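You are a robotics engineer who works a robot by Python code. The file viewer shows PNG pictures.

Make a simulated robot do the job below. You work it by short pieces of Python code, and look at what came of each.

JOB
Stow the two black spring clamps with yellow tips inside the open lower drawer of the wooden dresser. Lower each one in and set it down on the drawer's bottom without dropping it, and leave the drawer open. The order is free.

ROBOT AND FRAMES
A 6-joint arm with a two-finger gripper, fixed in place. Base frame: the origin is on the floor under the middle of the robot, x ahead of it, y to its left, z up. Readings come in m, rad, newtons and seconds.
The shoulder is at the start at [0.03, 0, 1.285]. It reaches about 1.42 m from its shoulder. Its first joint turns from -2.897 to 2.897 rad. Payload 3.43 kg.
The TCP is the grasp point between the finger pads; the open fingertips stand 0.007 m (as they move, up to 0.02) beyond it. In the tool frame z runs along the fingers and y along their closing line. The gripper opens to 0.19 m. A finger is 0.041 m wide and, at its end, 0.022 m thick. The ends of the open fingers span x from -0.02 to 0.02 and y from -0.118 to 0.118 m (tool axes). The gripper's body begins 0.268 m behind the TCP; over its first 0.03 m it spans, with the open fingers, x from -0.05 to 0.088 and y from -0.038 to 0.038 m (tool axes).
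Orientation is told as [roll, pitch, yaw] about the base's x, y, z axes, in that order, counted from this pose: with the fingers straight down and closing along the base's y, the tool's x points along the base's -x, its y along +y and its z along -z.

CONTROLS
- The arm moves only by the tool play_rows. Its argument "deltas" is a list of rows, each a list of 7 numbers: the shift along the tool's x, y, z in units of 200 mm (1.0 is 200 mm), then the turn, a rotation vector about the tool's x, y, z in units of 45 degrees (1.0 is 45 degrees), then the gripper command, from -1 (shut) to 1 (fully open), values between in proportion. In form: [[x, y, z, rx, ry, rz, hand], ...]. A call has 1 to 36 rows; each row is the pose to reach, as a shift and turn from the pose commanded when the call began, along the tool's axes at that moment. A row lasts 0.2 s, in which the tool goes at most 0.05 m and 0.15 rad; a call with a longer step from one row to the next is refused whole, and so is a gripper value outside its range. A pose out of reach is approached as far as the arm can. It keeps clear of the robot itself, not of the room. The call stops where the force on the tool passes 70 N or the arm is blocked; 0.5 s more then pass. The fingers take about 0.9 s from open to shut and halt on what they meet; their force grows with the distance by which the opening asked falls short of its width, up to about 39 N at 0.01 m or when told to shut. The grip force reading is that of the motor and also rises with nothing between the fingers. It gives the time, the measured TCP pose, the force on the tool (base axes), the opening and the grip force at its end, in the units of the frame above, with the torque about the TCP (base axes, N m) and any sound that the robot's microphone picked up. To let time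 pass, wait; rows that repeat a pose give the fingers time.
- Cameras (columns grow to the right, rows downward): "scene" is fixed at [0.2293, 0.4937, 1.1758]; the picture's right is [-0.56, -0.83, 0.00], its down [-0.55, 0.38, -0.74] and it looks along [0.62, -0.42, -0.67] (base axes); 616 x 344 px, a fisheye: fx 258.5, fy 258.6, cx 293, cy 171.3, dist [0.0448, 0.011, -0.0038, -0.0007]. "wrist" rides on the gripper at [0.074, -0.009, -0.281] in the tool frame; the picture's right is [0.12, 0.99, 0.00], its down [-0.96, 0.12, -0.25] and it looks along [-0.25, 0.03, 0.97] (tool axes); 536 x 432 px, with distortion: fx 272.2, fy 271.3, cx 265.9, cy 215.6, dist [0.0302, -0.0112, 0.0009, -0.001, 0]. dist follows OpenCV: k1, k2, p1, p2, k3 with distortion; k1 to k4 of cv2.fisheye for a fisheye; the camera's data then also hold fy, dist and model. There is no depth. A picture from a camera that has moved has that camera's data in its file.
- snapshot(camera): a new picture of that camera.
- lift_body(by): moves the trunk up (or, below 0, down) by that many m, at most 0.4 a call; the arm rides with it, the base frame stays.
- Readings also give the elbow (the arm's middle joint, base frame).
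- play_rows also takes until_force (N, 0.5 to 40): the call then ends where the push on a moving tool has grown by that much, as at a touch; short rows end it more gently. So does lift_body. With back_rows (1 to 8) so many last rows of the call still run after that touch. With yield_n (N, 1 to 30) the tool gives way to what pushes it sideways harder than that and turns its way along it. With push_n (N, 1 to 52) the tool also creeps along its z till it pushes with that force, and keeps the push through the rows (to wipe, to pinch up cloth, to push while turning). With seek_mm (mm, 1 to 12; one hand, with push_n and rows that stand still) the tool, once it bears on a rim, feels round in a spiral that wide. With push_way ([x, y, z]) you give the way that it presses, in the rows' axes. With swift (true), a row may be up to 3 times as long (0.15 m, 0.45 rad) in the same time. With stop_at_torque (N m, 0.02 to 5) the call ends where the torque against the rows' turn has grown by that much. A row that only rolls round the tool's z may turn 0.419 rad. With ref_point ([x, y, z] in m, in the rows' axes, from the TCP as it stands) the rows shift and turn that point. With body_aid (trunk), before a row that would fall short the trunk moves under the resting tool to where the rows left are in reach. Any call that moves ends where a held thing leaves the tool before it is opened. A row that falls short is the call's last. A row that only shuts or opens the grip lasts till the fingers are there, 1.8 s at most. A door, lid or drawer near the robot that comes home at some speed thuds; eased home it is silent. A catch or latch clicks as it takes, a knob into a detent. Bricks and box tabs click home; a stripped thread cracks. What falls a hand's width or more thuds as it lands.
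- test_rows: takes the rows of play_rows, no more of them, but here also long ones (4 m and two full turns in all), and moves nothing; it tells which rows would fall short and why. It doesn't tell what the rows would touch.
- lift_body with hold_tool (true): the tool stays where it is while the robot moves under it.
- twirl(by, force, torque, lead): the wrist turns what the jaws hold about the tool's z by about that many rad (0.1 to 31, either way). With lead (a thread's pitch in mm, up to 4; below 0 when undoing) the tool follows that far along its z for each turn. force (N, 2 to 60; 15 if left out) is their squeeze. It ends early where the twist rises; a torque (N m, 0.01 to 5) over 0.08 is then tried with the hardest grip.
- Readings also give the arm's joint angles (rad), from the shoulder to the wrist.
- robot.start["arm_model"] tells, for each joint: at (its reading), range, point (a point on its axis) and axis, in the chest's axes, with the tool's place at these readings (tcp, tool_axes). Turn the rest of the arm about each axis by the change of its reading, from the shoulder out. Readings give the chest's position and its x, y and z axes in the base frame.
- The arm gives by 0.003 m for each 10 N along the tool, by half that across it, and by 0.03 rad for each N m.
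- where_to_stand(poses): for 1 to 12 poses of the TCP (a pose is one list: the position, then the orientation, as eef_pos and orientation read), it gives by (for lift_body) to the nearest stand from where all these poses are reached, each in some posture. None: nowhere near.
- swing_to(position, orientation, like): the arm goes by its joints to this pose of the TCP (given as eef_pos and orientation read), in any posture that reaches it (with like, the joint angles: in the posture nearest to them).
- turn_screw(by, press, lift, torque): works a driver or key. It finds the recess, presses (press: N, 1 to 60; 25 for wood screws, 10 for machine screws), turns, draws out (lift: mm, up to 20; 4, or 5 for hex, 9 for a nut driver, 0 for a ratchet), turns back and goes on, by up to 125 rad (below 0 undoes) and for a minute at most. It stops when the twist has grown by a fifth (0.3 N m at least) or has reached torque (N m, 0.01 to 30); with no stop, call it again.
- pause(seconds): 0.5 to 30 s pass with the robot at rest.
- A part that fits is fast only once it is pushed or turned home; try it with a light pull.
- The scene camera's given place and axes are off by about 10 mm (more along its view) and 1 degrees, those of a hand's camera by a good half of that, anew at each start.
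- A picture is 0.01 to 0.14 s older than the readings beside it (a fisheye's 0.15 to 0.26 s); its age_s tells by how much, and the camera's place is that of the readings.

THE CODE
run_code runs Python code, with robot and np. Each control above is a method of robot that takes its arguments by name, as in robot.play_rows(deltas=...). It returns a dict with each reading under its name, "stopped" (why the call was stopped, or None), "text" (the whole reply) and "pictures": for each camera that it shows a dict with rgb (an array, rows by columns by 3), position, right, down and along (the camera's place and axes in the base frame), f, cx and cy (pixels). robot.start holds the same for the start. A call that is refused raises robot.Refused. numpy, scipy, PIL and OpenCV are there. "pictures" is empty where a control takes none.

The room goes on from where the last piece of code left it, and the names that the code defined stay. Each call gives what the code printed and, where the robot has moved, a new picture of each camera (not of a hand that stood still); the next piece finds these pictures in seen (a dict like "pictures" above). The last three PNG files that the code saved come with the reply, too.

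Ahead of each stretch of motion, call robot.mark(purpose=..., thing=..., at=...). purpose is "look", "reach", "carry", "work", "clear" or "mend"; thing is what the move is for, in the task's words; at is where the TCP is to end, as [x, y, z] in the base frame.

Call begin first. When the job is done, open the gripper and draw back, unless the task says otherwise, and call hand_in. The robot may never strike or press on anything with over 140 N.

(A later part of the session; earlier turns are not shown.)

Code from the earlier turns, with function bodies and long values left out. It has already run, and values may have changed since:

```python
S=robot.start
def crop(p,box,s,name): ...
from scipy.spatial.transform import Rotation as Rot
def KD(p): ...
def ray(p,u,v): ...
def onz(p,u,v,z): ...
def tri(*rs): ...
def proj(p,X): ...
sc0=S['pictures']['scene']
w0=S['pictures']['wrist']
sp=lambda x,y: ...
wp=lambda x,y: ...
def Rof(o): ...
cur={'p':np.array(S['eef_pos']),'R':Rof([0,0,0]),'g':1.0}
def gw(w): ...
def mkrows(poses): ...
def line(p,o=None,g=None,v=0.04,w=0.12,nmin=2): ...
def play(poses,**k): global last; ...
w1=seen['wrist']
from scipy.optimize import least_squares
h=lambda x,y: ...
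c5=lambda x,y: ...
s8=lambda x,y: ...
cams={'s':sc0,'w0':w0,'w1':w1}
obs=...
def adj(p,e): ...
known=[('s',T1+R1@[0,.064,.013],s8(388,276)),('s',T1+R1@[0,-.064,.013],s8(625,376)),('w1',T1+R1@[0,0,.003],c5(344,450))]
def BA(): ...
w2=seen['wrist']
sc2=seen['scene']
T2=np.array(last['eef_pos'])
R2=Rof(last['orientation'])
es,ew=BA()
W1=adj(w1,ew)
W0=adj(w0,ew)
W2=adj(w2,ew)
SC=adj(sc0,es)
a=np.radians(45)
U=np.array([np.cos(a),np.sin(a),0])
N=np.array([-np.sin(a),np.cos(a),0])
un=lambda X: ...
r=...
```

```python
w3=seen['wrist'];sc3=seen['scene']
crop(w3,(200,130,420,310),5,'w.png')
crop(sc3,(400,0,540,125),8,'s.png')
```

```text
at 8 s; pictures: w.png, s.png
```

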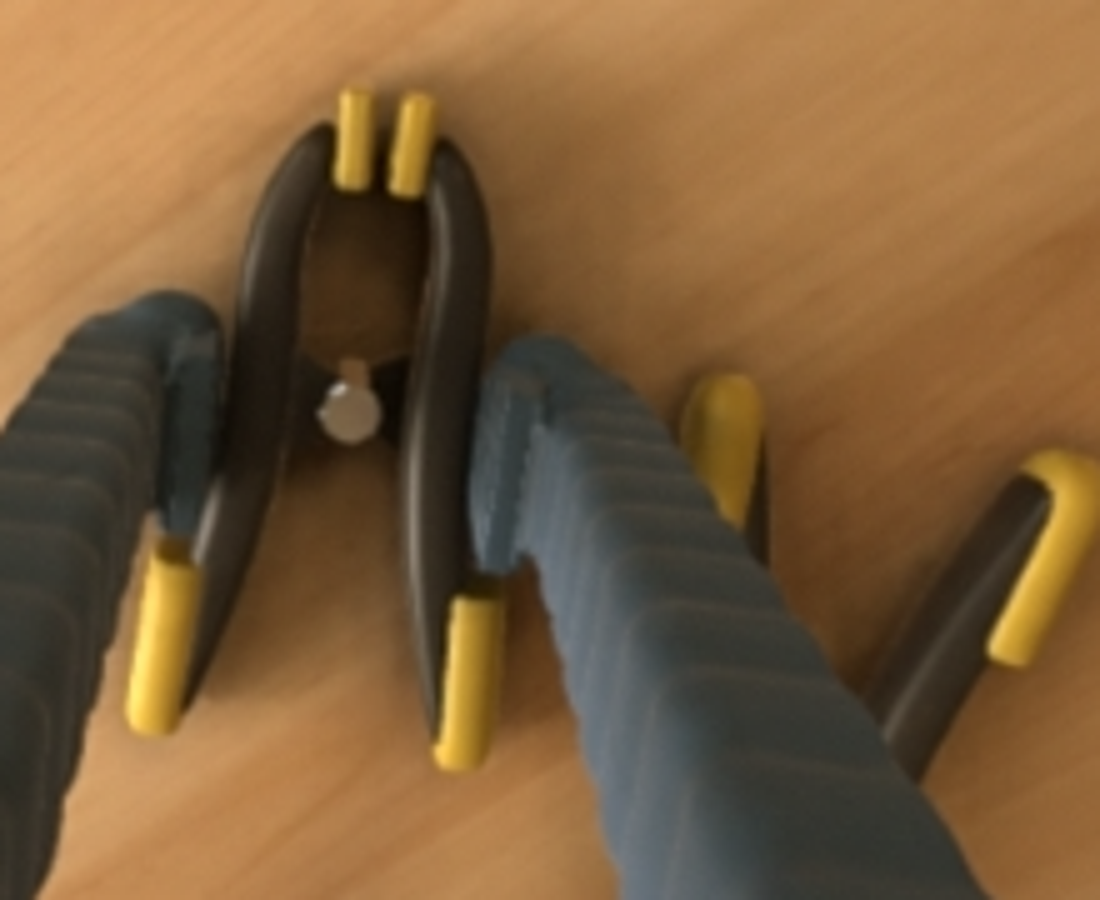

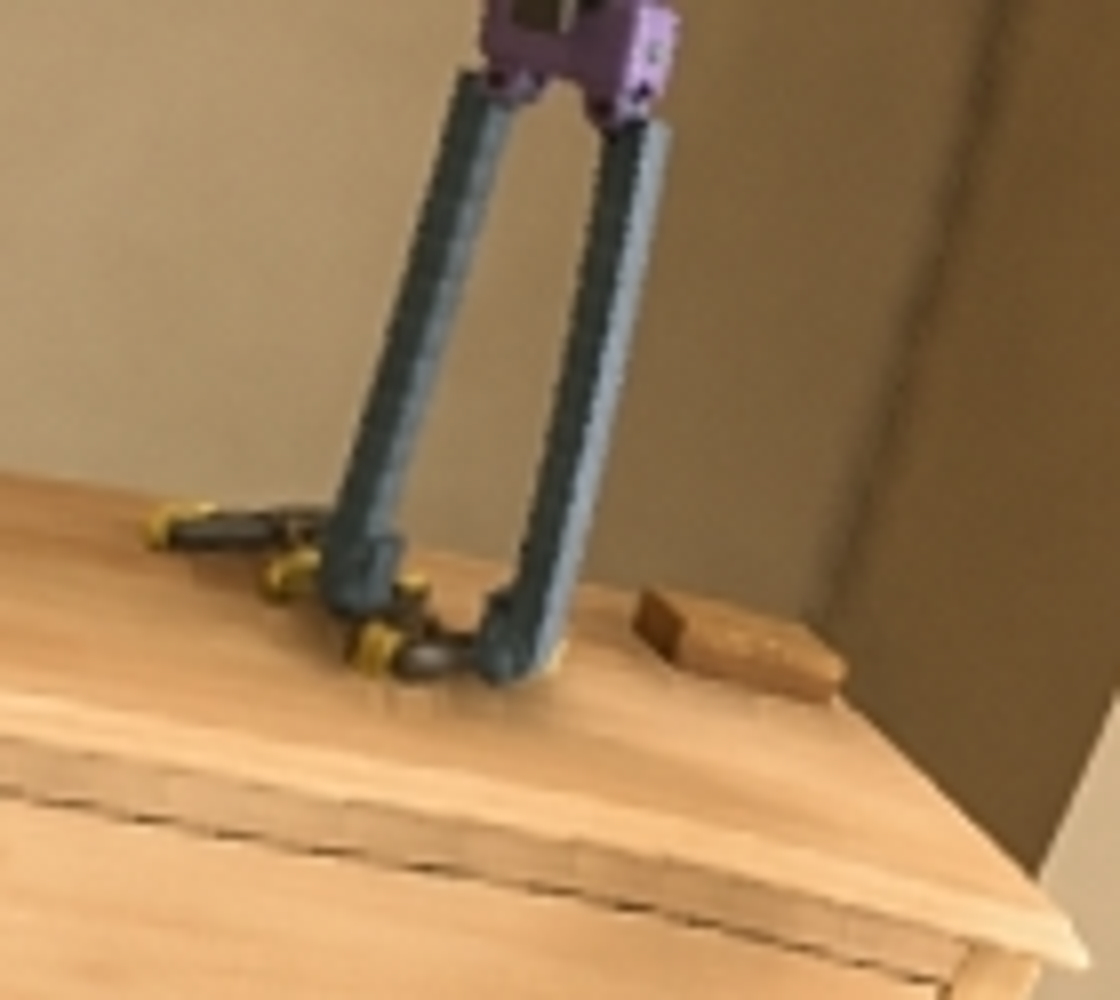

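```python
AM=S['arm_model']
def fk(q,chest=np.array([0,0,1.285])):
    pts=[np.array(p) for p in AM['point']]+[np.array(AM['tcp'])];ax=[np.array(a) for a in AM['axis']];Rt=np.array(AM['tool_axes']).T
    for i in range(7):
        if i==2: continue
        Ri=Rot.from_rotvec(ax[i]*(q[i]-AM['at'][i])).as_matrix()
        for j in range(i+1,8): pts[j]=pts[i]+Ri@(pts[j]-pts[i])
        for j in range(i+1,7): ax[j]=Ri@ax[j]
        Rt=Ri@Rt
    return np.array(pts)+chest,Rt
def ik(p,R,q0,dz=0):
    ch=np.array([0,0,1.285+dz])
    f=lambda q:np.concatenate([fk(q,ch)[0][-1]-p,.3*Rot.from_matrix(R.T@fk(q,ch)[1]).as_rotvec(),[.01*q[4],q[2]]])
    q=least_squares(f,q0).x;return q,fk(q,ch)[0]
XY=lambda u,n,z:U*u+N*n+np.array([0,0,z])
for dz in(0,-.15):
  for u in(0.05,0.15,0.25,0.35,0.43):
    q,pts=ik(XY(u,-.52,.41),Rof([0,0,-np.pi/4]),last['joint angles'],dz)
    print(dz,u,q,'elbow',un(pts[3]),'j5',un(pts[4]),'j6',un(pts[5]))
print(un(cur['p']))
```

```text
0 0.05 [ 0.7277  1.5533  0.      1.857   0.0002 -0.2685  0.0575] elbow [ 0.054  -0.5906  1.2515] j5 [ 0.0544 -0.5975  1.1069] j6 [ 0.05   -0.5201  0.825 ]
0 0.15 [ 0.5327  1.5494 -0.      1.8249  0.0001 -0.2325  0.2526] elbow [ 0.1638 -0.5736  1.2538] j5 [ 0.1668 -0.5853  1.1095] j6 [ 0.15   -0.5201  0.825 ]
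0 0.25 [ 0.3554  1.5441  0.      1.7525 -0.0001 -0.1548  0.4301] elbow [ 0.2591 -0.5399  1.2568] j5 [ 0.2687 -0.561   1.1139] j6 [ 0.25   -0.5201  0.825 ]
0 0.35 [ 0.2027  1.5446  0.      1.6393 -0.0009 -0.0422  0.5836] elbow [ 0.3352 -0.4977  1.2565] j5 [ 0.3567 -0.5303  1.1171] j6 [ 0.35   -0.5201  0.825 ]
0 0.43 [0.099  1.5545 0.     1.518  0.001  0.0693 0.6854] elbow [ 0.3827 -0.4623  1.2509] j5 [ 0.4171 -0.5044  1.1167] j6 [ 0.43   -0.5201  0.825 ]
-0.15 0.05 [ 0.7276  1.2866  0.      2.0981  0.0002 -0.2429  0.0576] elbow [ 0.0534 -0.5797  1.2532] j5 [ 0.054  -0.5902  1.1088] j6 [ 0.05   -0.5201  0.825 ]
-0.15 0.15 [ 0.5327  1.2832 -0.      2.0643  0.0001 -0.2057  0.2526] elbow [ 0.1609 -0.5625  1.2551] j5 [ 0.1649 -0.5779  1.1112] j6 [ 0.15   -0.5201  0.825 ]
-0.15 0.25 [ 0.3554  1.2794 -0.      1.9891 -0.0002 -0.1267  0.4302] elbow [ 0.254  -0.5289  1.2572] j5 [ 0.2653 -0.5536  1.115 ] j6 [ 0.25   -0.5201  0.825 ]
-0.15 0.35 [ 0.2027  1.2823 -0.      1.8744 -0.0007 -0.0149  0.5834] elbow [ 0.3288 -0.4878  1.2556] j5 [ 0.3524 -0.5237  1.1174] j6 [ 0.35   -0.5201  0.825 ]
-0.15 0.43 [0.099  1.2942 0.     1.7547 0.0008 0.0929 0.6856] elbow [ 0.3763 -0.4545  1.249 ] j5 [ 0.4128 -0.4991  1.1161] j6 [ 0.43   -0.5201  0.825 ]
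[ 0.0813 -0.8026  0.889 ]
at 8 s; pictures: none, as the robot has not moved
```

```python
def path(pts,o=None,g=None,v=0.035,w=0.12,rad=0.05,r0=0.1,r1=0.9,g0=0,g1=1):
    P=[cur['p']]+[np.array(p,float) for p in pts];D=[P[0]]
    for i in range(1,len(P)-1):
        a,b,c=P[i-1],P[i],P[i+1];la,lc=np.linalg.norm(a-b),np.linalg.norm(c-b)
        A=b+(a-b)/la*min(rad,la/2);C=b+(c-b)/lc*min(rad,lc/2)
        D+=[(1-t)**2*A+2*t*(1-t)*b+t*t*C for t in np.linspace(0,1,15)]
    D=np.array(D+[P[-1]]);L=np.r_[0,np.cumsum(np.linalg.norm(np.diff(D,axis=0),axis=1))]
    R=cur['R'] if o is None else Rof(o); g=cur['g'] if g is None else g
    rv=Rot.from_matrix(cur['R'].T@R).as_rotvec()
    n=int(np.ceil(max(L[-1]/v,np.linalg.norm(rv)/w/(r1-r0))))+3
    sp_=np.minimum(np.minimum(np.arange(1,n+1),np.arange(n,0,-1))/4,1);s=np.cumsum(sp_)/sp_.sum()
    ramp=lambda a,x,y:float(np.clip((a-x)/(y-x),0,1))
    return [(np.array([np.interp(a*L[-1],L,D[:,k]) for k in range(3)]),cur['R']@Rot.from_rotvec(rv*ramp(a,r0,r1)).as_matrix(),cur['g']+(g-cur['g'])*ramp(a,g0,g1)) for a in s]
P=path([cur['p']+[0,0,.075],XY(.45,-.495,.964),XY(.45,-.495,.78)],[0,0,-np.pi/4],r0=.1,r1=.7)
t=robot.test_rows(deltas=mkrows(P))['text'];print(len(P),t)
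if 'every row' in t:
    robot.mark(purpose="carry",thing="first spring clamp",at=XY(.45,-.52,.41).tolist())
    r=play(P)
```

```text
24 every row is in reach
time_s: 13.7
eef_pos: [0.6653, -0.0329, 0.7804]
orientation: [0.0, 0.005, -0.785]
wrist_force: [-0.5, 0.7, 0.0]
torque: [0.02, -0.08, 0.01]
gripper_width: 0.0571
grip_force: 39.0
joint angles: [0.051, 0.911, 0.0, 1.957, 0.003, 0.276, 0.733]
elbow: [0.5054, -0.0249, 1.5994]
joints allow a turn about the tool's z of: [2.269, -3.665]
trunk travel left (down, up): [-0.262, 0.178]
chest position: [0.0008, -0.0004, 1.2849]
chest axes: [[1.0, 0.0, -0.0009], [0.0, 1.0, 0.0], [0.0009, 0.0, 1.0]]
at 14 s; pictures: scene, wrist
```

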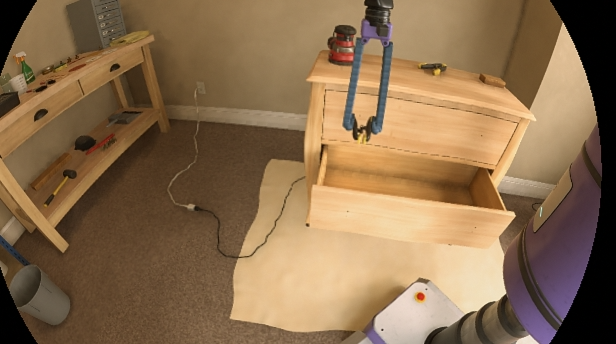

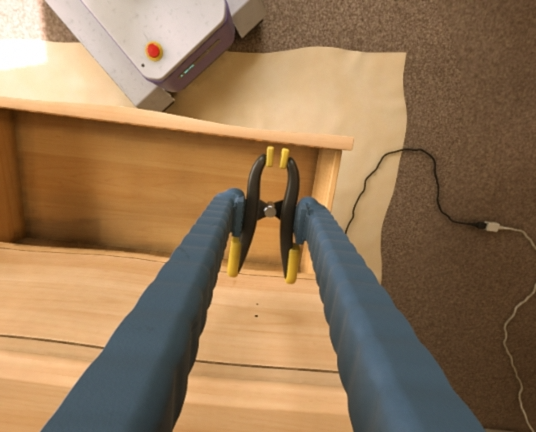

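```python
w4=seen['wrist'];sc4=seen['scene'];W4=adj(w4,ew)
crop(w4,(200,130,420,310),5,'w.png')
crop(w4,(0,0,536,432),2,'w2.png')
crop(sc4,(290,0,450,200),5,'s.png')
for q,z in [((352,151),.588),((353,138),.588),((280,143),.588),((200,133),.588),((100,119),.588),((20,110),.588),((335,152),.565),((341,152),.565),((320,148),.39),((20,236),.39),((14,112),.39),((20,249),.6),((150,260),.6),((260,275),.6),((260,380),.85),((50,353),.85)]: print(q,un(onz(W4,*q,z)))
```

```text
(352, 151) [ 0.5818 -0.4171  0.588 ]
(353, 138) [ 0.5791 -0.396   0.588 ]
(280, 143) [ 0.4584 -0.4185  0.588 ]
(200, 133) [ 0.3224 -0.4187  0.588 ]
(100, 119) [ 0.1569 -0.417   0.588 ]
(20, 110) [ 0.0278 -0.4191  0.588 ]
(335, 152) [ 0.5589 -0.4224  0.565 ]
(341, 152) [ 0.5695 -0.4211  0.565 ]
(320, 148) [ 0.5624 -0.419   0.39  ]
(20, 236) [-0.1795 -0.7373  0.39  ]
(14, 112) [-0.1573 -0.4259  0.39  ]
(20, 249) [ 0.0101 -0.6641  0.6   ]
(150, 260) [ 0.2456 -0.6577  0.6   ]
(260, 275) [ 0.4526 -0.663   0.6   ]
(260, 380) [ 0.4597 -0.6446  0.85  ]
(50, 353) [ 0.2574 -0.6378  0.85  ]
at 14 s; pictures: w.png, w2.png, s.png
```

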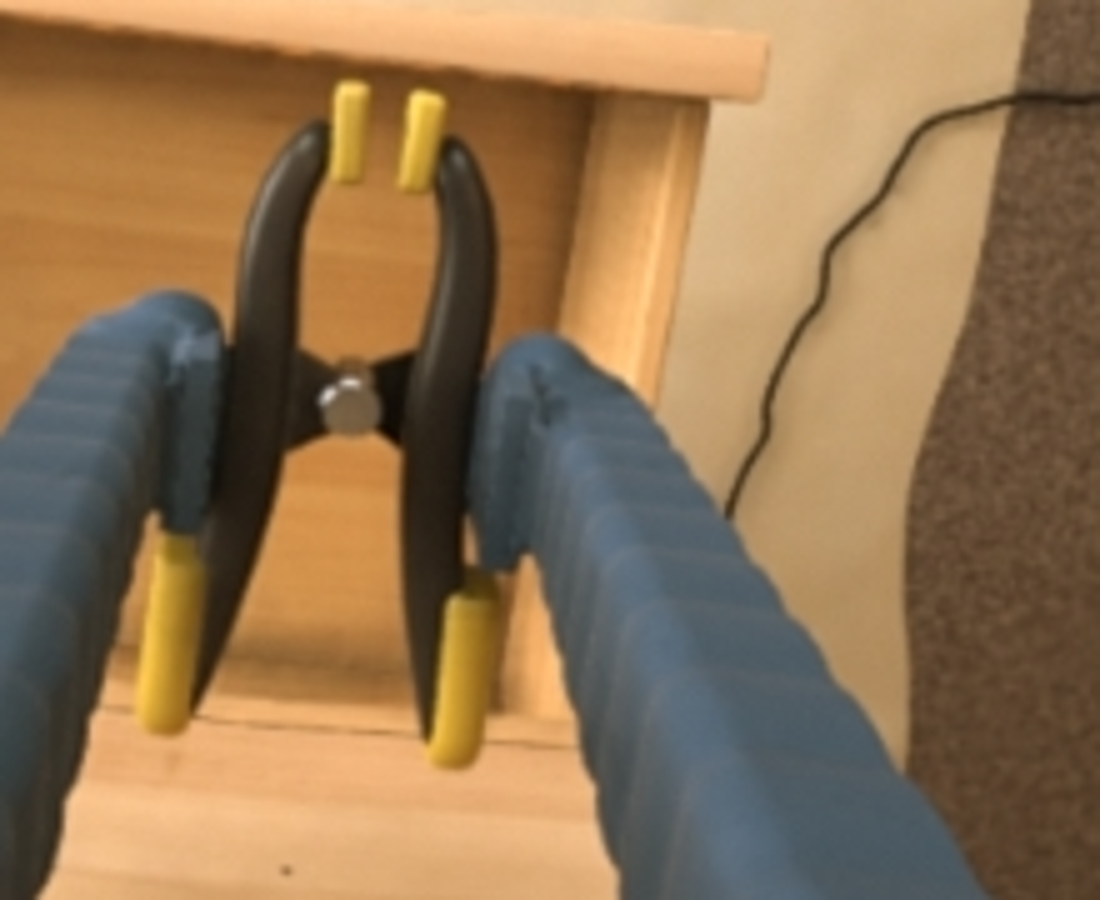

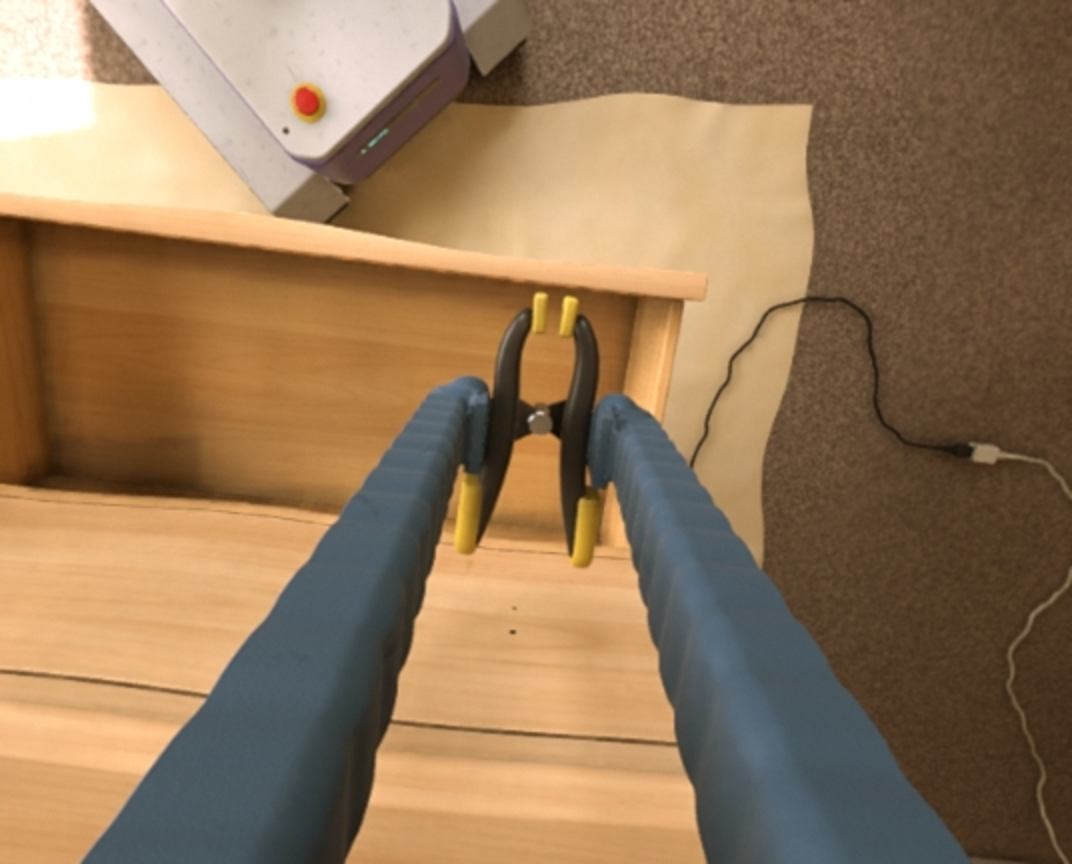

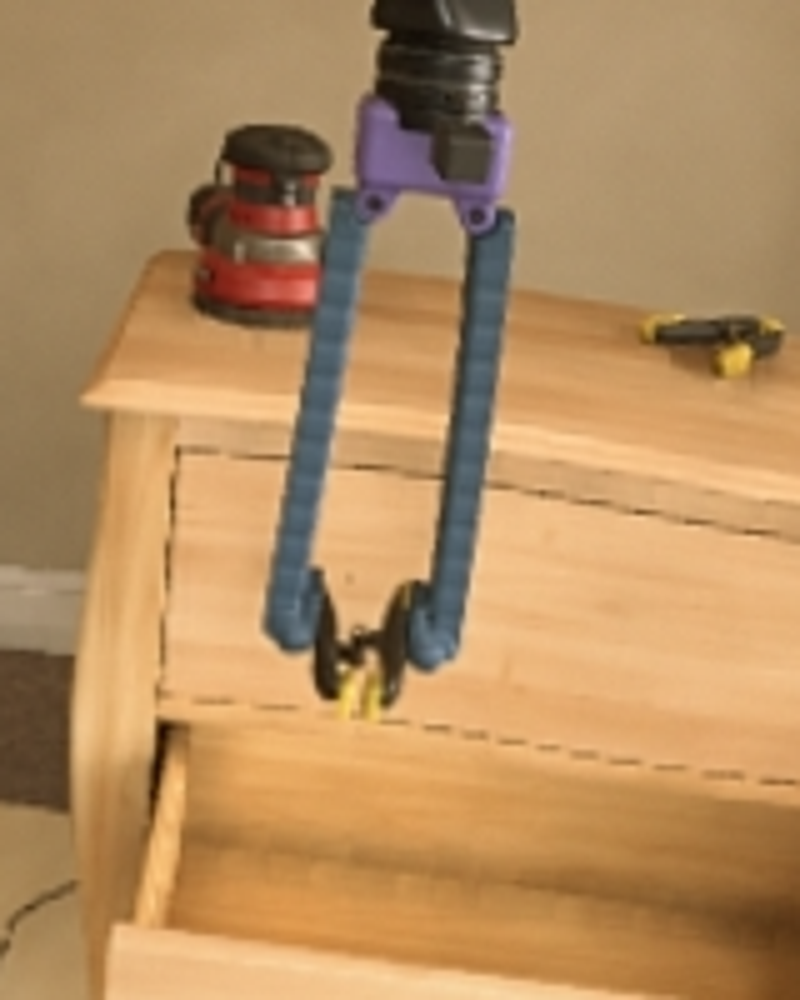

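```python
robot.mark(purpose="carry",thing="first spring clamp",at=XY(.45,-.52,.41).tolist())
r=play(path([XY(.45,-.52,.65),XY(.45,-.52,.445)],rad=.08))
if not r['stopped']:
    r=play(line(XY(.45,-.52,.385),v=0.004),until_force=3)
```

```text
time_s: 16.7
eef_pos: [0.6851, -0.0509, 0.4468]
orientation: [0.002, -0.003, -0.787]
wrist_force: [-1.0, -0.5, 0.1]
torque: [-0.03, -0.02, -0.03]
gripper_width: 0.0571
grip_force: 39.1
joint angles: [0.075, 1.487, 0.0, 1.566, -0.003, 0.086, 0.714]
elbow: [0.6001, -0.0427, 1.2866]
joints allow a turn about the tool's z of: [2.269, -3.84]
trunk travel left (down, up): [-0.262, 0.178]
chest position: [0.001, -0.0005, 1.2849]
chest axes: [[1.0, 0.0, -0.001], [0.0, 1.0, 0.0001], [0.001, -0.0001, 1.0]]
time_s: 19.5
eef_pos: [0.6835, -0.0502, 0.4156]
orientation: [0.0, -0.003, -0.787]
wrist_force: [-0.2, 0.2, -0.2]
torque: [0.0, 0.04, 0.02]
gripper_width: 0.0571
grip_force: 39.1
joint angles: [0.077, 1.541, 0.0, 1.508, -0.002, 0.089, 0.712]
elbow: [0.5979, -0.0442, 1.2528]
joints allow a turn about the tool's z of: [2.269, -3.84]
trunk travel left (down, up): [-0.263, 0.177]
chest position: [0.0012, -0.0004, 1.2848]
chest axes: [[1.0, 0.0, -0.0012], [0.0, 1.0, 0.0], [0.0012, 0.0, 1.0]]
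stopped in row 12: the force on the tool changed by as much as was asked; the commanded pose now lies on the row's line, as far along as the tool got
at 20 s; pictures: scene, wrist
```

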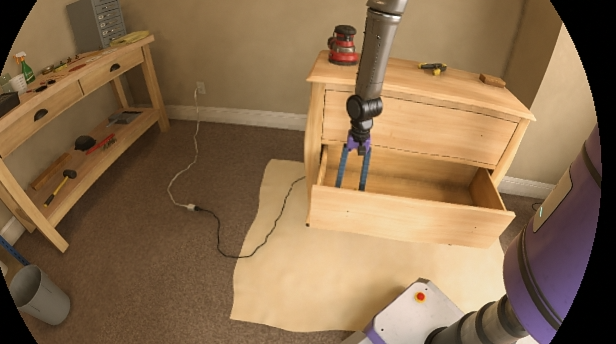

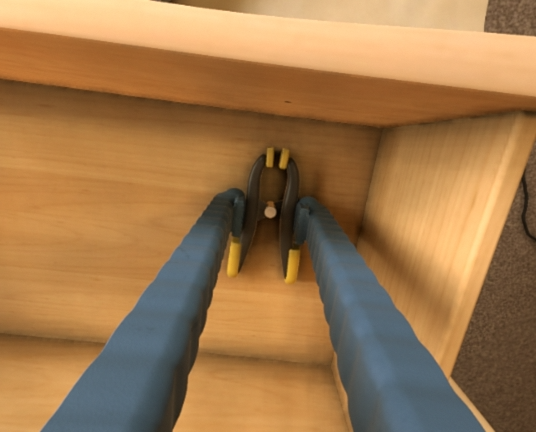

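```python
w5=seen['wrist'];W5=adj(w5,ew)
crop(w5,(200,110,420,310),5,'w.png')
print(tri(ray(W5,381.5,127),ray(W0,*wp(875,512))))
for z in(.37,.38,.39,.40): print(z,un(onz(W5,381.5,127,z)),un(onz(W5,332,364,z)),un(onz(W5,0,79,z)),un(onz(SC,*sp(500,711),z)))
print(un(onz(W5,521,113,.565)))
```

```text
(array([0.6929, 0.0964, 0.3948]), [0.0072, 0.0072])
0.37 [ 0.5663 -0.4125  0.37  ] [ 0.5702 -0.7484  0.37  ] [ 0.1362 -0.413   0.37  ] [ 0.157 -0.776  0.37 ]
0.38 [ 0.5626 -0.4133  0.38  ] [ 0.5664 -0.7392  0.38  ] [ 0.1454 -0.4139  0.38  ] [ 0.1615 -0.7639  0.38  ]
0.39 [ 0.5588 -0.4142  0.39  ] [ 0.5625 -0.7299  0.39  ] [ 0.1545 -0.4147  0.39  ] [ 0.1659 -0.7518  0.39  ]
0.4 [ 0.555  -0.4151  0.4   ] [ 0.5586 -0.7207  0.4   ] [ 0.1637 -0.4156  0.4   ] [ 0.1703 -0.7397  0.4   ]
[ 0.5547 -0.4163  0.565 ]
at 20 s; pictures: w.png
```

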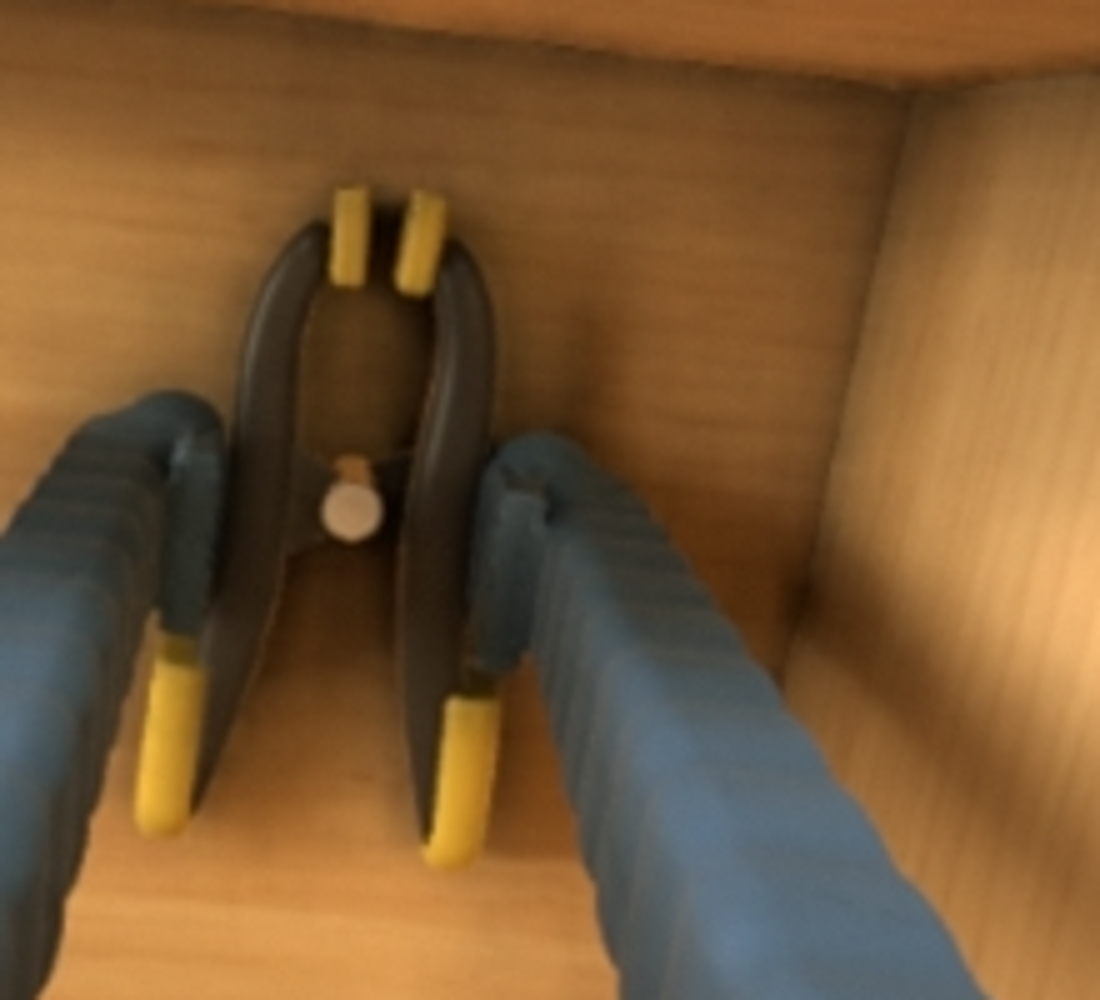

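```python
robot.mark(purpose="clear",thing="first spring clamp",at=XY(.45,-.52,.62).tolist())
r=play([(cur['p'],cur['R'],gw(x)) for x in (.052,.058,.064,.072,.08,.08)])
crop(robot.snapshot(camera='wrist')['pictures']['wrist'],(200,110,420,310),4,'w.png')
if r['gripper_width']>.075:
    yaw2=np.radians(-93.2)
    P=path([XY(.45,-.52,.97),[.742,-.578,.97],[.742,-.578,.925]],[0,0,yaw2],v=.042,rad=.07,r0=.5,r1=.92)
    t=robot.test_rows(deltas=mkrows(P))['text'];print(len(P),t)
    if 'every row' in t:
        robot.mark(purpose="reach",thing="second spring clamp",at=[.742,-.578,.889])
        r=play(P)
```

```text
time_s: 21.2
eef_pos: [0.684, -0.0502, 0.4157]
orientation: [-0.003, -0.005, -0.788]
wrist_force: [1.4, 0.5, 0.0]
mean force: [0.0, -0.06, -0.22]
torque: [-0.03, 0.04, 0.01]
gripper_width: 0.0795
grip_force: 0.0
joint angles: [0.073, 1.541, 0.0, 1.508, -0.056, 0.089, 0.77]
elbow: [0.5986, -0.0416, 1.2546]
joints allow a turn about the tool's z of: [2.269, -3.84]
trunk travel left (down, up): [-0.263, 0.177]
chest position: [0.0012, -0.0003, 1.2849]
chest axes: [[1.0, 0.0, -0.0012], [0.0, 1.0, -0.0001], [0.0012, 0.0001, 1.0]]
29 every row is in reach
time_s: 27.5
eef_pos: [0.7435, -0.578, 0.9255]
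orientation: [-0.004, -0.003, -1.627]
wrist_force: [-0.2, 0.3, 0.2]
torque: [-0.01, -0.04, 0.01]
gripper_width: 0.0795
grip_force: 0.0
joint angles: [0.681, 1.073, 0.0, 1.019, -0.005, 1.051, 0.951]
elbow: [0.4342, -0.3267, 1.5182]
joints allow a turn about the tool's z of: [1.92, -3.84]
trunk travel left (down, up): [-0.263, 0.177]
chest position: [0.0009, -0.0005, 1.2849]
chest axes: [[1.0, 0.0, -0.0009], [0.0, 1.0, 0.0], [0.0009, 0.0, 1.0]]
at 27 s; pictures: scene, wrist, w.png
```

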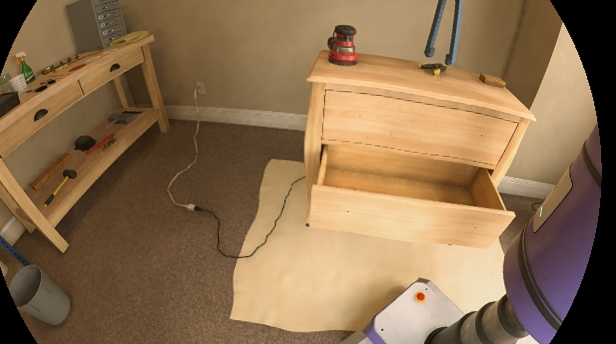

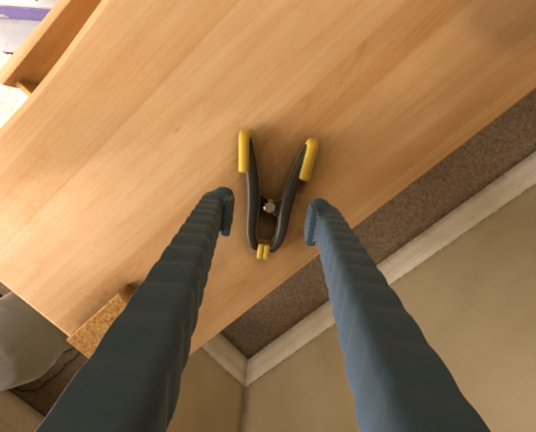

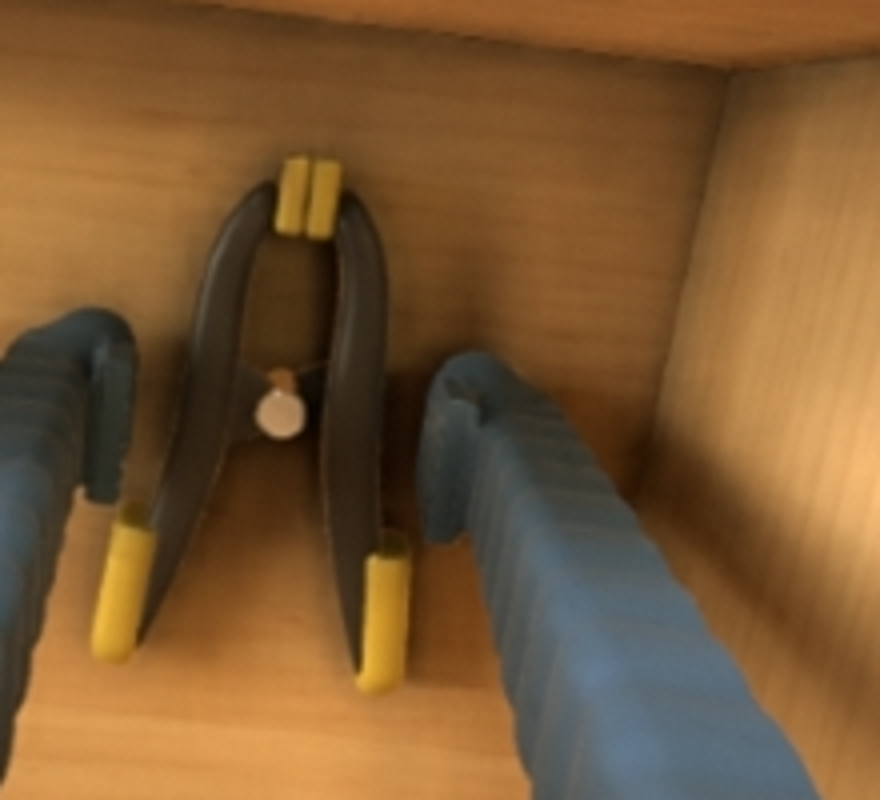

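```python
w6=seen['wrist'];W6=adj(w6,ew)
crop(w6,(200,110,420,310),5,'w.png')
pv=onz(W6,269,207,.897);tp=onz(W6,262,256,.885);hl=onz(W6,243.5,131,.885);hr=onz(W6,312,139.5,.885)
print(pv,tp,hl,hr);d=(hl+hr)/2-tp;print(np.degrees(np.arctan2(d[1],d[0]))-180)
```

```text
[ 0.7421 -0.5762  0.897 ] [ 0.7375 -0.6453  0.885 ] [ 0.7071 -0.4914  0.885 ] [ 0.7863 -0.4958  0.885 ]
-93.49214634896744
at 27 s; pictures: w.png
```

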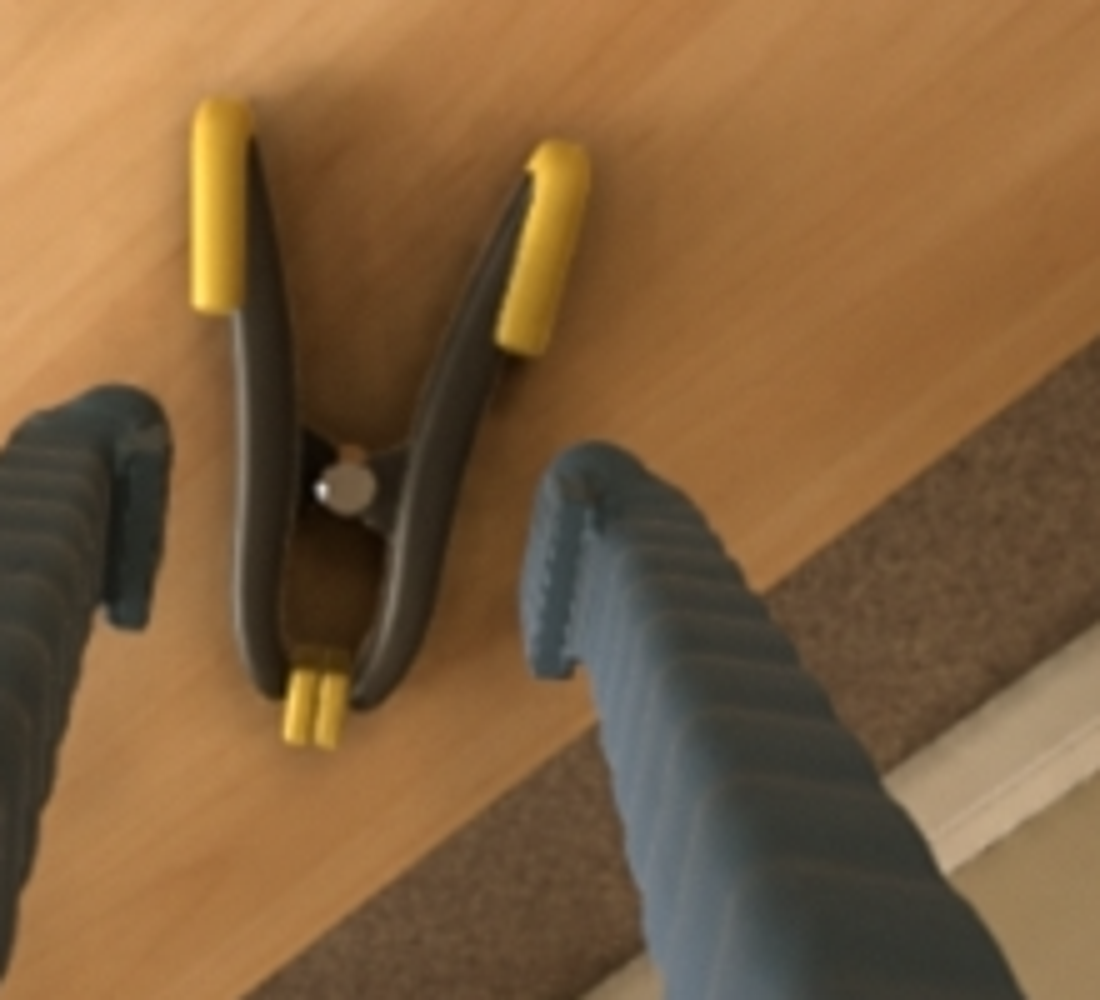

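```python
robot.mark(purpose="reach",thing="second spring clamp",at=[.742,-.577,.889])
r=play(line([.7415,-.577,.889],v=0.01),until_force=4)
if not r['stopped']:
    r=play([(cur['p'],cur['R'],gw(0.06)),(cur['p'],cur['R'],gw(0.04))])
crop(robot.snapshot(camera='wrist')['pictures']['wrist'],(180,100,380,300),4,'w.png')
```

```text
time_s: 29.4
eef_pos: [0.7432, -0.5766, 0.8905]
orientation: [-0.002, -0.005, -1.627]
wrist_force: [0.4, -0.7, -0.8]
torque: [0.01, -0.04, 0.0]
gripper_width: 0.0795
grip_force: 0.0
joint angles: [0.679, 1.108, 0.0, 1.028, -0.005, 1.005, 0.953]
elbow: [0.4456, -0.3302, 1.4989]
joints allow a turn about the tool's z of: [1.92, -3.84]
trunk travel left (down, up): [-0.263, 0.177]
chest position: [0.0008, -0.0006, 1.2849]
chest axes: [[1.0, 0.0, -0.0009], [0.0, 1.0, 0.0001], [0.0009, -0.0001, 1.0]]
time_s: 30.4
eef_pos: [0.7444, -0.5774, 0.8903]
orientation: [0.0, 0.005, -1.628]
wrist_force: [0.1, -0.2, -0.3]
mean force: [0.1, 0.24, 0.23]
torque: [0.01, -0.03, -0.04]
gripper_width: 0.058
grip_force: 38.6
joint angles: [0.682, 1.112, 0.0, 1.023, 0.005, 1.011, 0.942]
elbow: [0.4444, -0.3382, 1.4961]
joints allow a turn about the tool's z of: [1.92, -3.84]
trunk travel left (down, up): [-0.263, 0.177]
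chest position: [0.0009, -0.0006, 1.2849]
chest axes: [[1.0, 0.0, -0.001], [0.0, 1.0, 0.0001], [0.001, -0.0001, 1.0]]
at 30 s; pictures: scene, wrist, w.png
```

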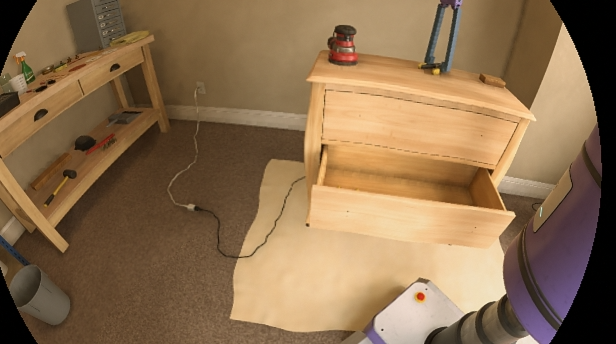

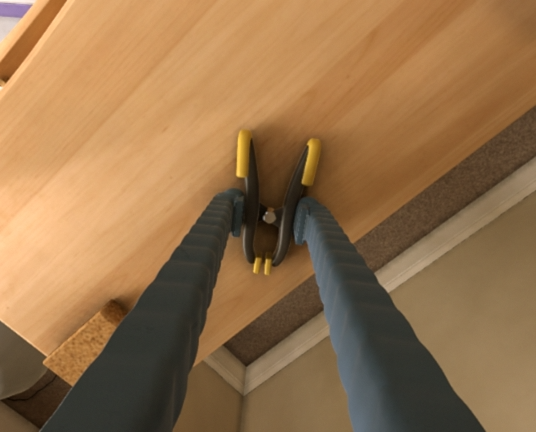

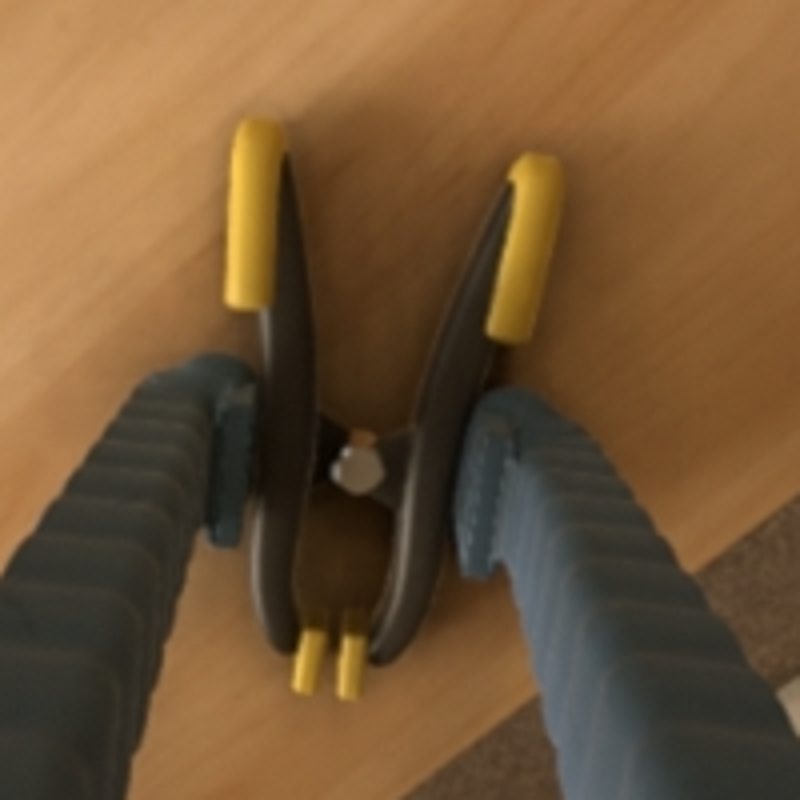

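```python
P=path([cur['p']+[0,0,.075],XY(.31,-.515,.964),XY(.31,-.528,.66)],[0,0,-np.pi/4],r0=.08,r1=.55)
t=robot.test_rows(deltas=mkrows(P+[(XY(.31,-.528,z),P[-1][1],P[-1][2]) for z in(.6,.55,.5,.45,.41)]))['text'];print(len(P),t)
if 'every row' in t:
    robot.mark(purpose="carry",thing="second spring clamp",at=XY(.31,-.528,.415).tolist())
    r=play(P)
```

```text
26 every row is in reach
time_s: 36.1
eef_pos: [0.5941, -0.156, 0.6608]
orientation: [-0.002, 0.003, -0.79]
wrist_force: [-0.6, -0.1, -2.0]
torque: [-0.01, -0.03, 0.02]
gripper_width: 0.0576
grip_force: 38.6
joint angles: [0.269, 1.094, 0.0, 2.016, 0.009, 0.033, 0.511]
elbow: [0.5379, -0.1412, 1.5061]
joints allow a turn about the tool's z of: [3.665, -4.887]
trunk travel left (down, up): [-0.263, 0.177]
chest position: [0.0008, -0.0004, 1.2849]
chest axes: [[1.0, 0.0, -0.0008], [0.0, 1.0, 0.0], [0.0008, 0.0, 1.0]]
at 36 s; pictures: scene, wrist
```

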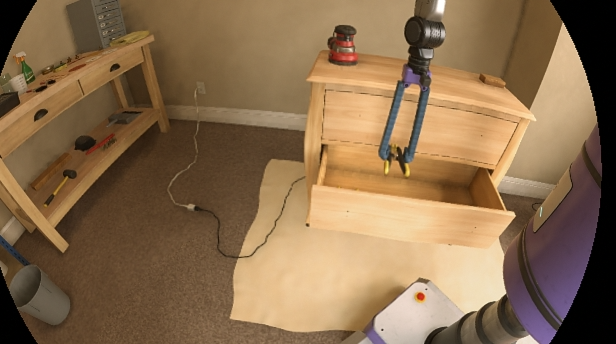

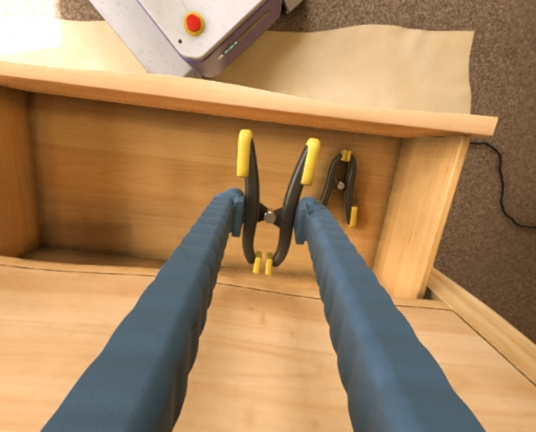

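```python
W7=adj(seen['wrist'],ew)
hn=un(onz(W7,245,129,.655));fr=un(onz(W7,260,110,.588));print(hn,fr,un(onz(W7,341,185,.42)))
if fr[1]-hn[1]>.015:
    robot.mark(purpose="carry",thing="second spring clamp",at=XY(.31,-.528,.415).tolist())
    r=play(path([XY(.31,-.528,.432)],v=.028))
    if not r['stopped']:
        r=play(line(XY(.31,-.528,.402),v=0.004),until_force=3)
```

```text
[ 0.2752 -0.4454  0.655 ] [ 0.2853 -0.419   0.588 ] [ 0.4484 -0.5207  0.42  ]
time_s: 38.9
eef_pos: [0.5948, -0.1523, 0.4328]
orientation: [-0.004, 0.001, -0.782]
wrist_force: [-0.1, -0.3, -0.2]
torque: [-0.02, 0.01, 0.01]
gripper_width: 0.0576
grip_force: 39.3
joint angles: [0.262, 1.499, 0.0, 1.716, 0.035, -0.073, 0.487]
elbow: [0.58, -0.1491, 1.2822]
joints allow a turn about the tool's z of: [2.618, -3.665]
trunk travel left (down, up): [-0.263, 0.177]
chest position: [0.0009, -0.0004, 1.2849]
chest axes: [[1.0, 0.0, -0.001], [0.0, 1.0, 0.0], [0.001, 0.0, 1.0]]
time_s: 40.9
eef_pos: [0.5935, -0.1546, 0.4146]
orientation: [-0.004, 0.001, -0.782]
wrist_force: [-0.4, 0.2, 0.4]
torque: [0.01, 0.01, 0.02]
gripper_width: 0.0576
grip_force: 38.8
joint angles: [0.265, 1.529, 0.0, 1.684, 0.03, -0.072, 0.485]
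elbow: [0.5829, -0.1492, 1.2624]
joints allow a turn about the tool's z of: [2.618, -3.665]
trunk travel left (down, up): [-0.262, 0.178]
chest position: [0.0011, -0.0004, 1.2848]
chest axes: [[1.0, 0.0, -0.0011], [0.0, 1.0, 0.0], [0.0011, 0.0, 1.0]]
stopped in row 7: the force on the tool changed by as much as was asked; the commanded pose now lies on the row's line, as far along as the tool got
at 41 s; pictures: scene, wrist
```

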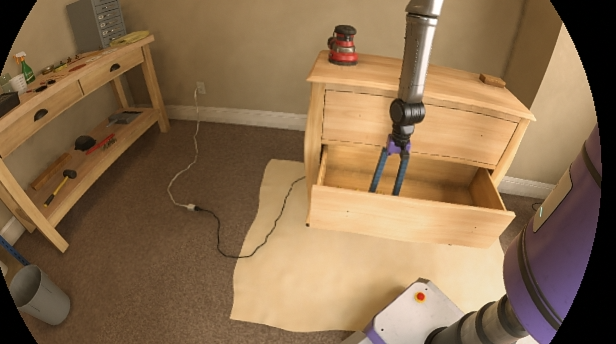

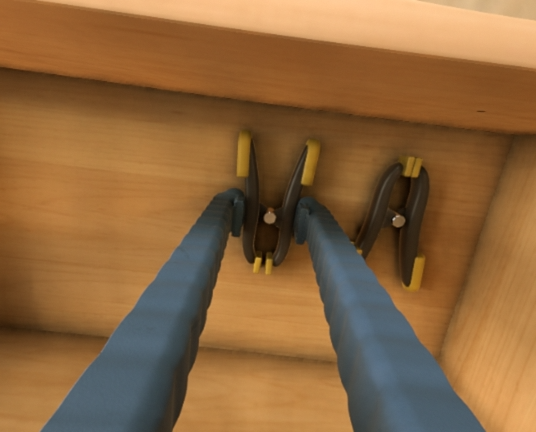

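```python
end=XY(.31,-.51,.80)
robot.mark(purpose="clear",thing="second spring clamp",at=end.tolist())
r=play([(cur['p'],cur['R'],gw(x)) for x in (.052,.058,.064,.072,.08)])
if r['gripper_width']>.075:
    r=play(path([XY(.31,-.528,.52),end],g=1.0,g0=.2,g1=.9))
crop(robot.snapshot(camera='wrist')['pictures']['wrist'],(170,110,420,290),4,'w.png')
```

```text
time_s: 42.6
eef_pos: [0.5944, -0.1542, 0.4153]
orientation: [0.0, -0.003, -0.782]
wrist_force: [1.2, -0.1, 0.6]
mean force: [-0.05, -0.23, -0.21]
torque: [-0.03, 0.06, 0.02]
gripper_width: 0.0795
grip_force: 0.2
joint angles: [0.265, 1.529, 0.0, 1.689, 0.017, -0.079, 0.497]
elbow: [0.5813, -0.1473, 1.2647]
joints allow a turn about the tool's z of: [2.618, -3.665]
trunk travel left (down, up): [-0.262, 0.178]
chest position: [0.0012, 0.0, 1.2849]
chest axes: [[1.0, 0.0, -0.0012], [0.0, 1.0, -0.0003], [0.0012, 0.0003, 1.0]]
time_s: 46.1
eef_pos: [0.5793, -0.1381, 0.7998]
orientation: [0.005, -0.004, -0.789]
wrist_force: [-0.3, 0.4, -0.4]
torque: [0.01, 0.02, -0.01]
gripper_width: 0.1898
grip_force: 0.0
joint angles: [0.248, 0.834, 0.0, 2.15, 0.012, 0.152, 0.529]
elbow: [0.4666, -0.1136, 1.6361]
joints allow a turn about the tool's z of: [2.443, -3.491]
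trunk travel left (down, up): [-0.262, 0.178]
chest position: [0.0008, -0.0003, 1.2848]
chest axes: [[1.0, 0.0, -0.0008], [0.0, 1.0, -0.0001], [0.0008, 0.0001, 1.0]]
at 46 s; pictures: scene, wrist, w.png
```

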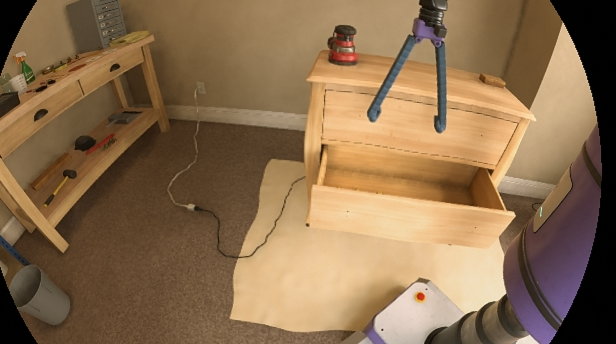

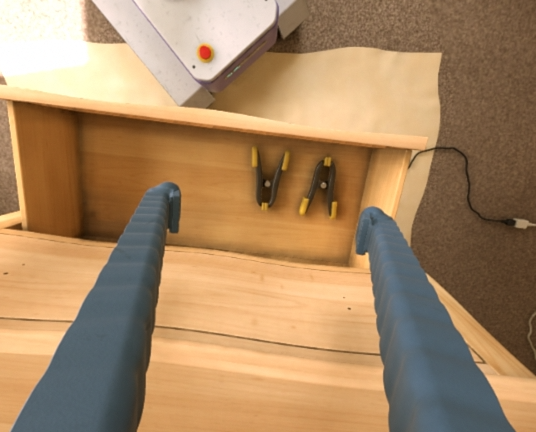

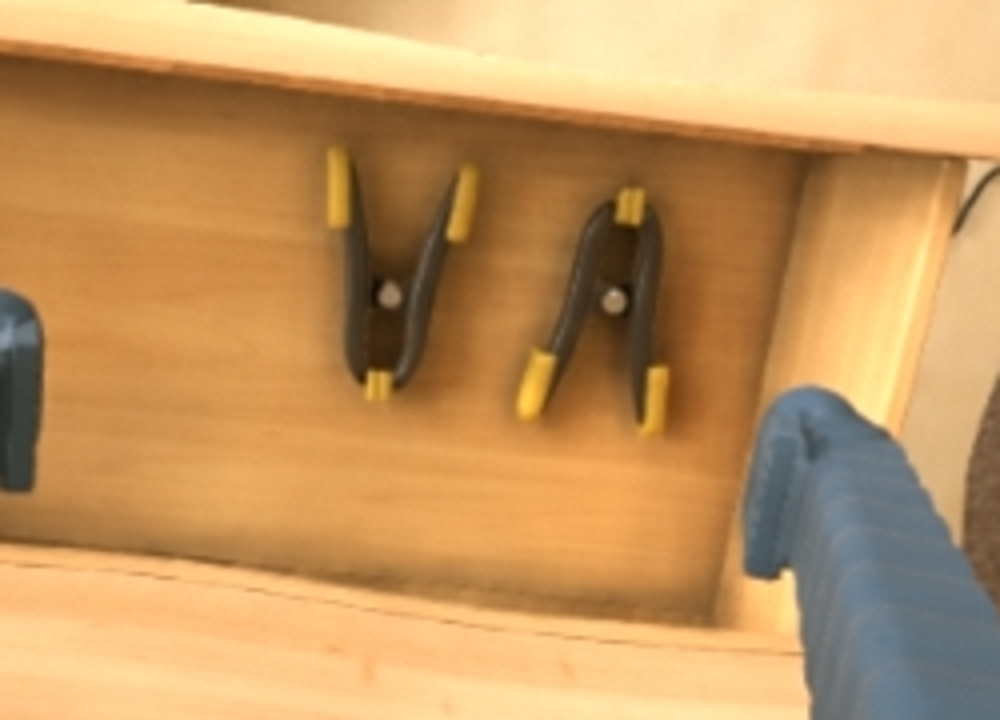

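Request:
hand_in()

```text
Handed in.
```

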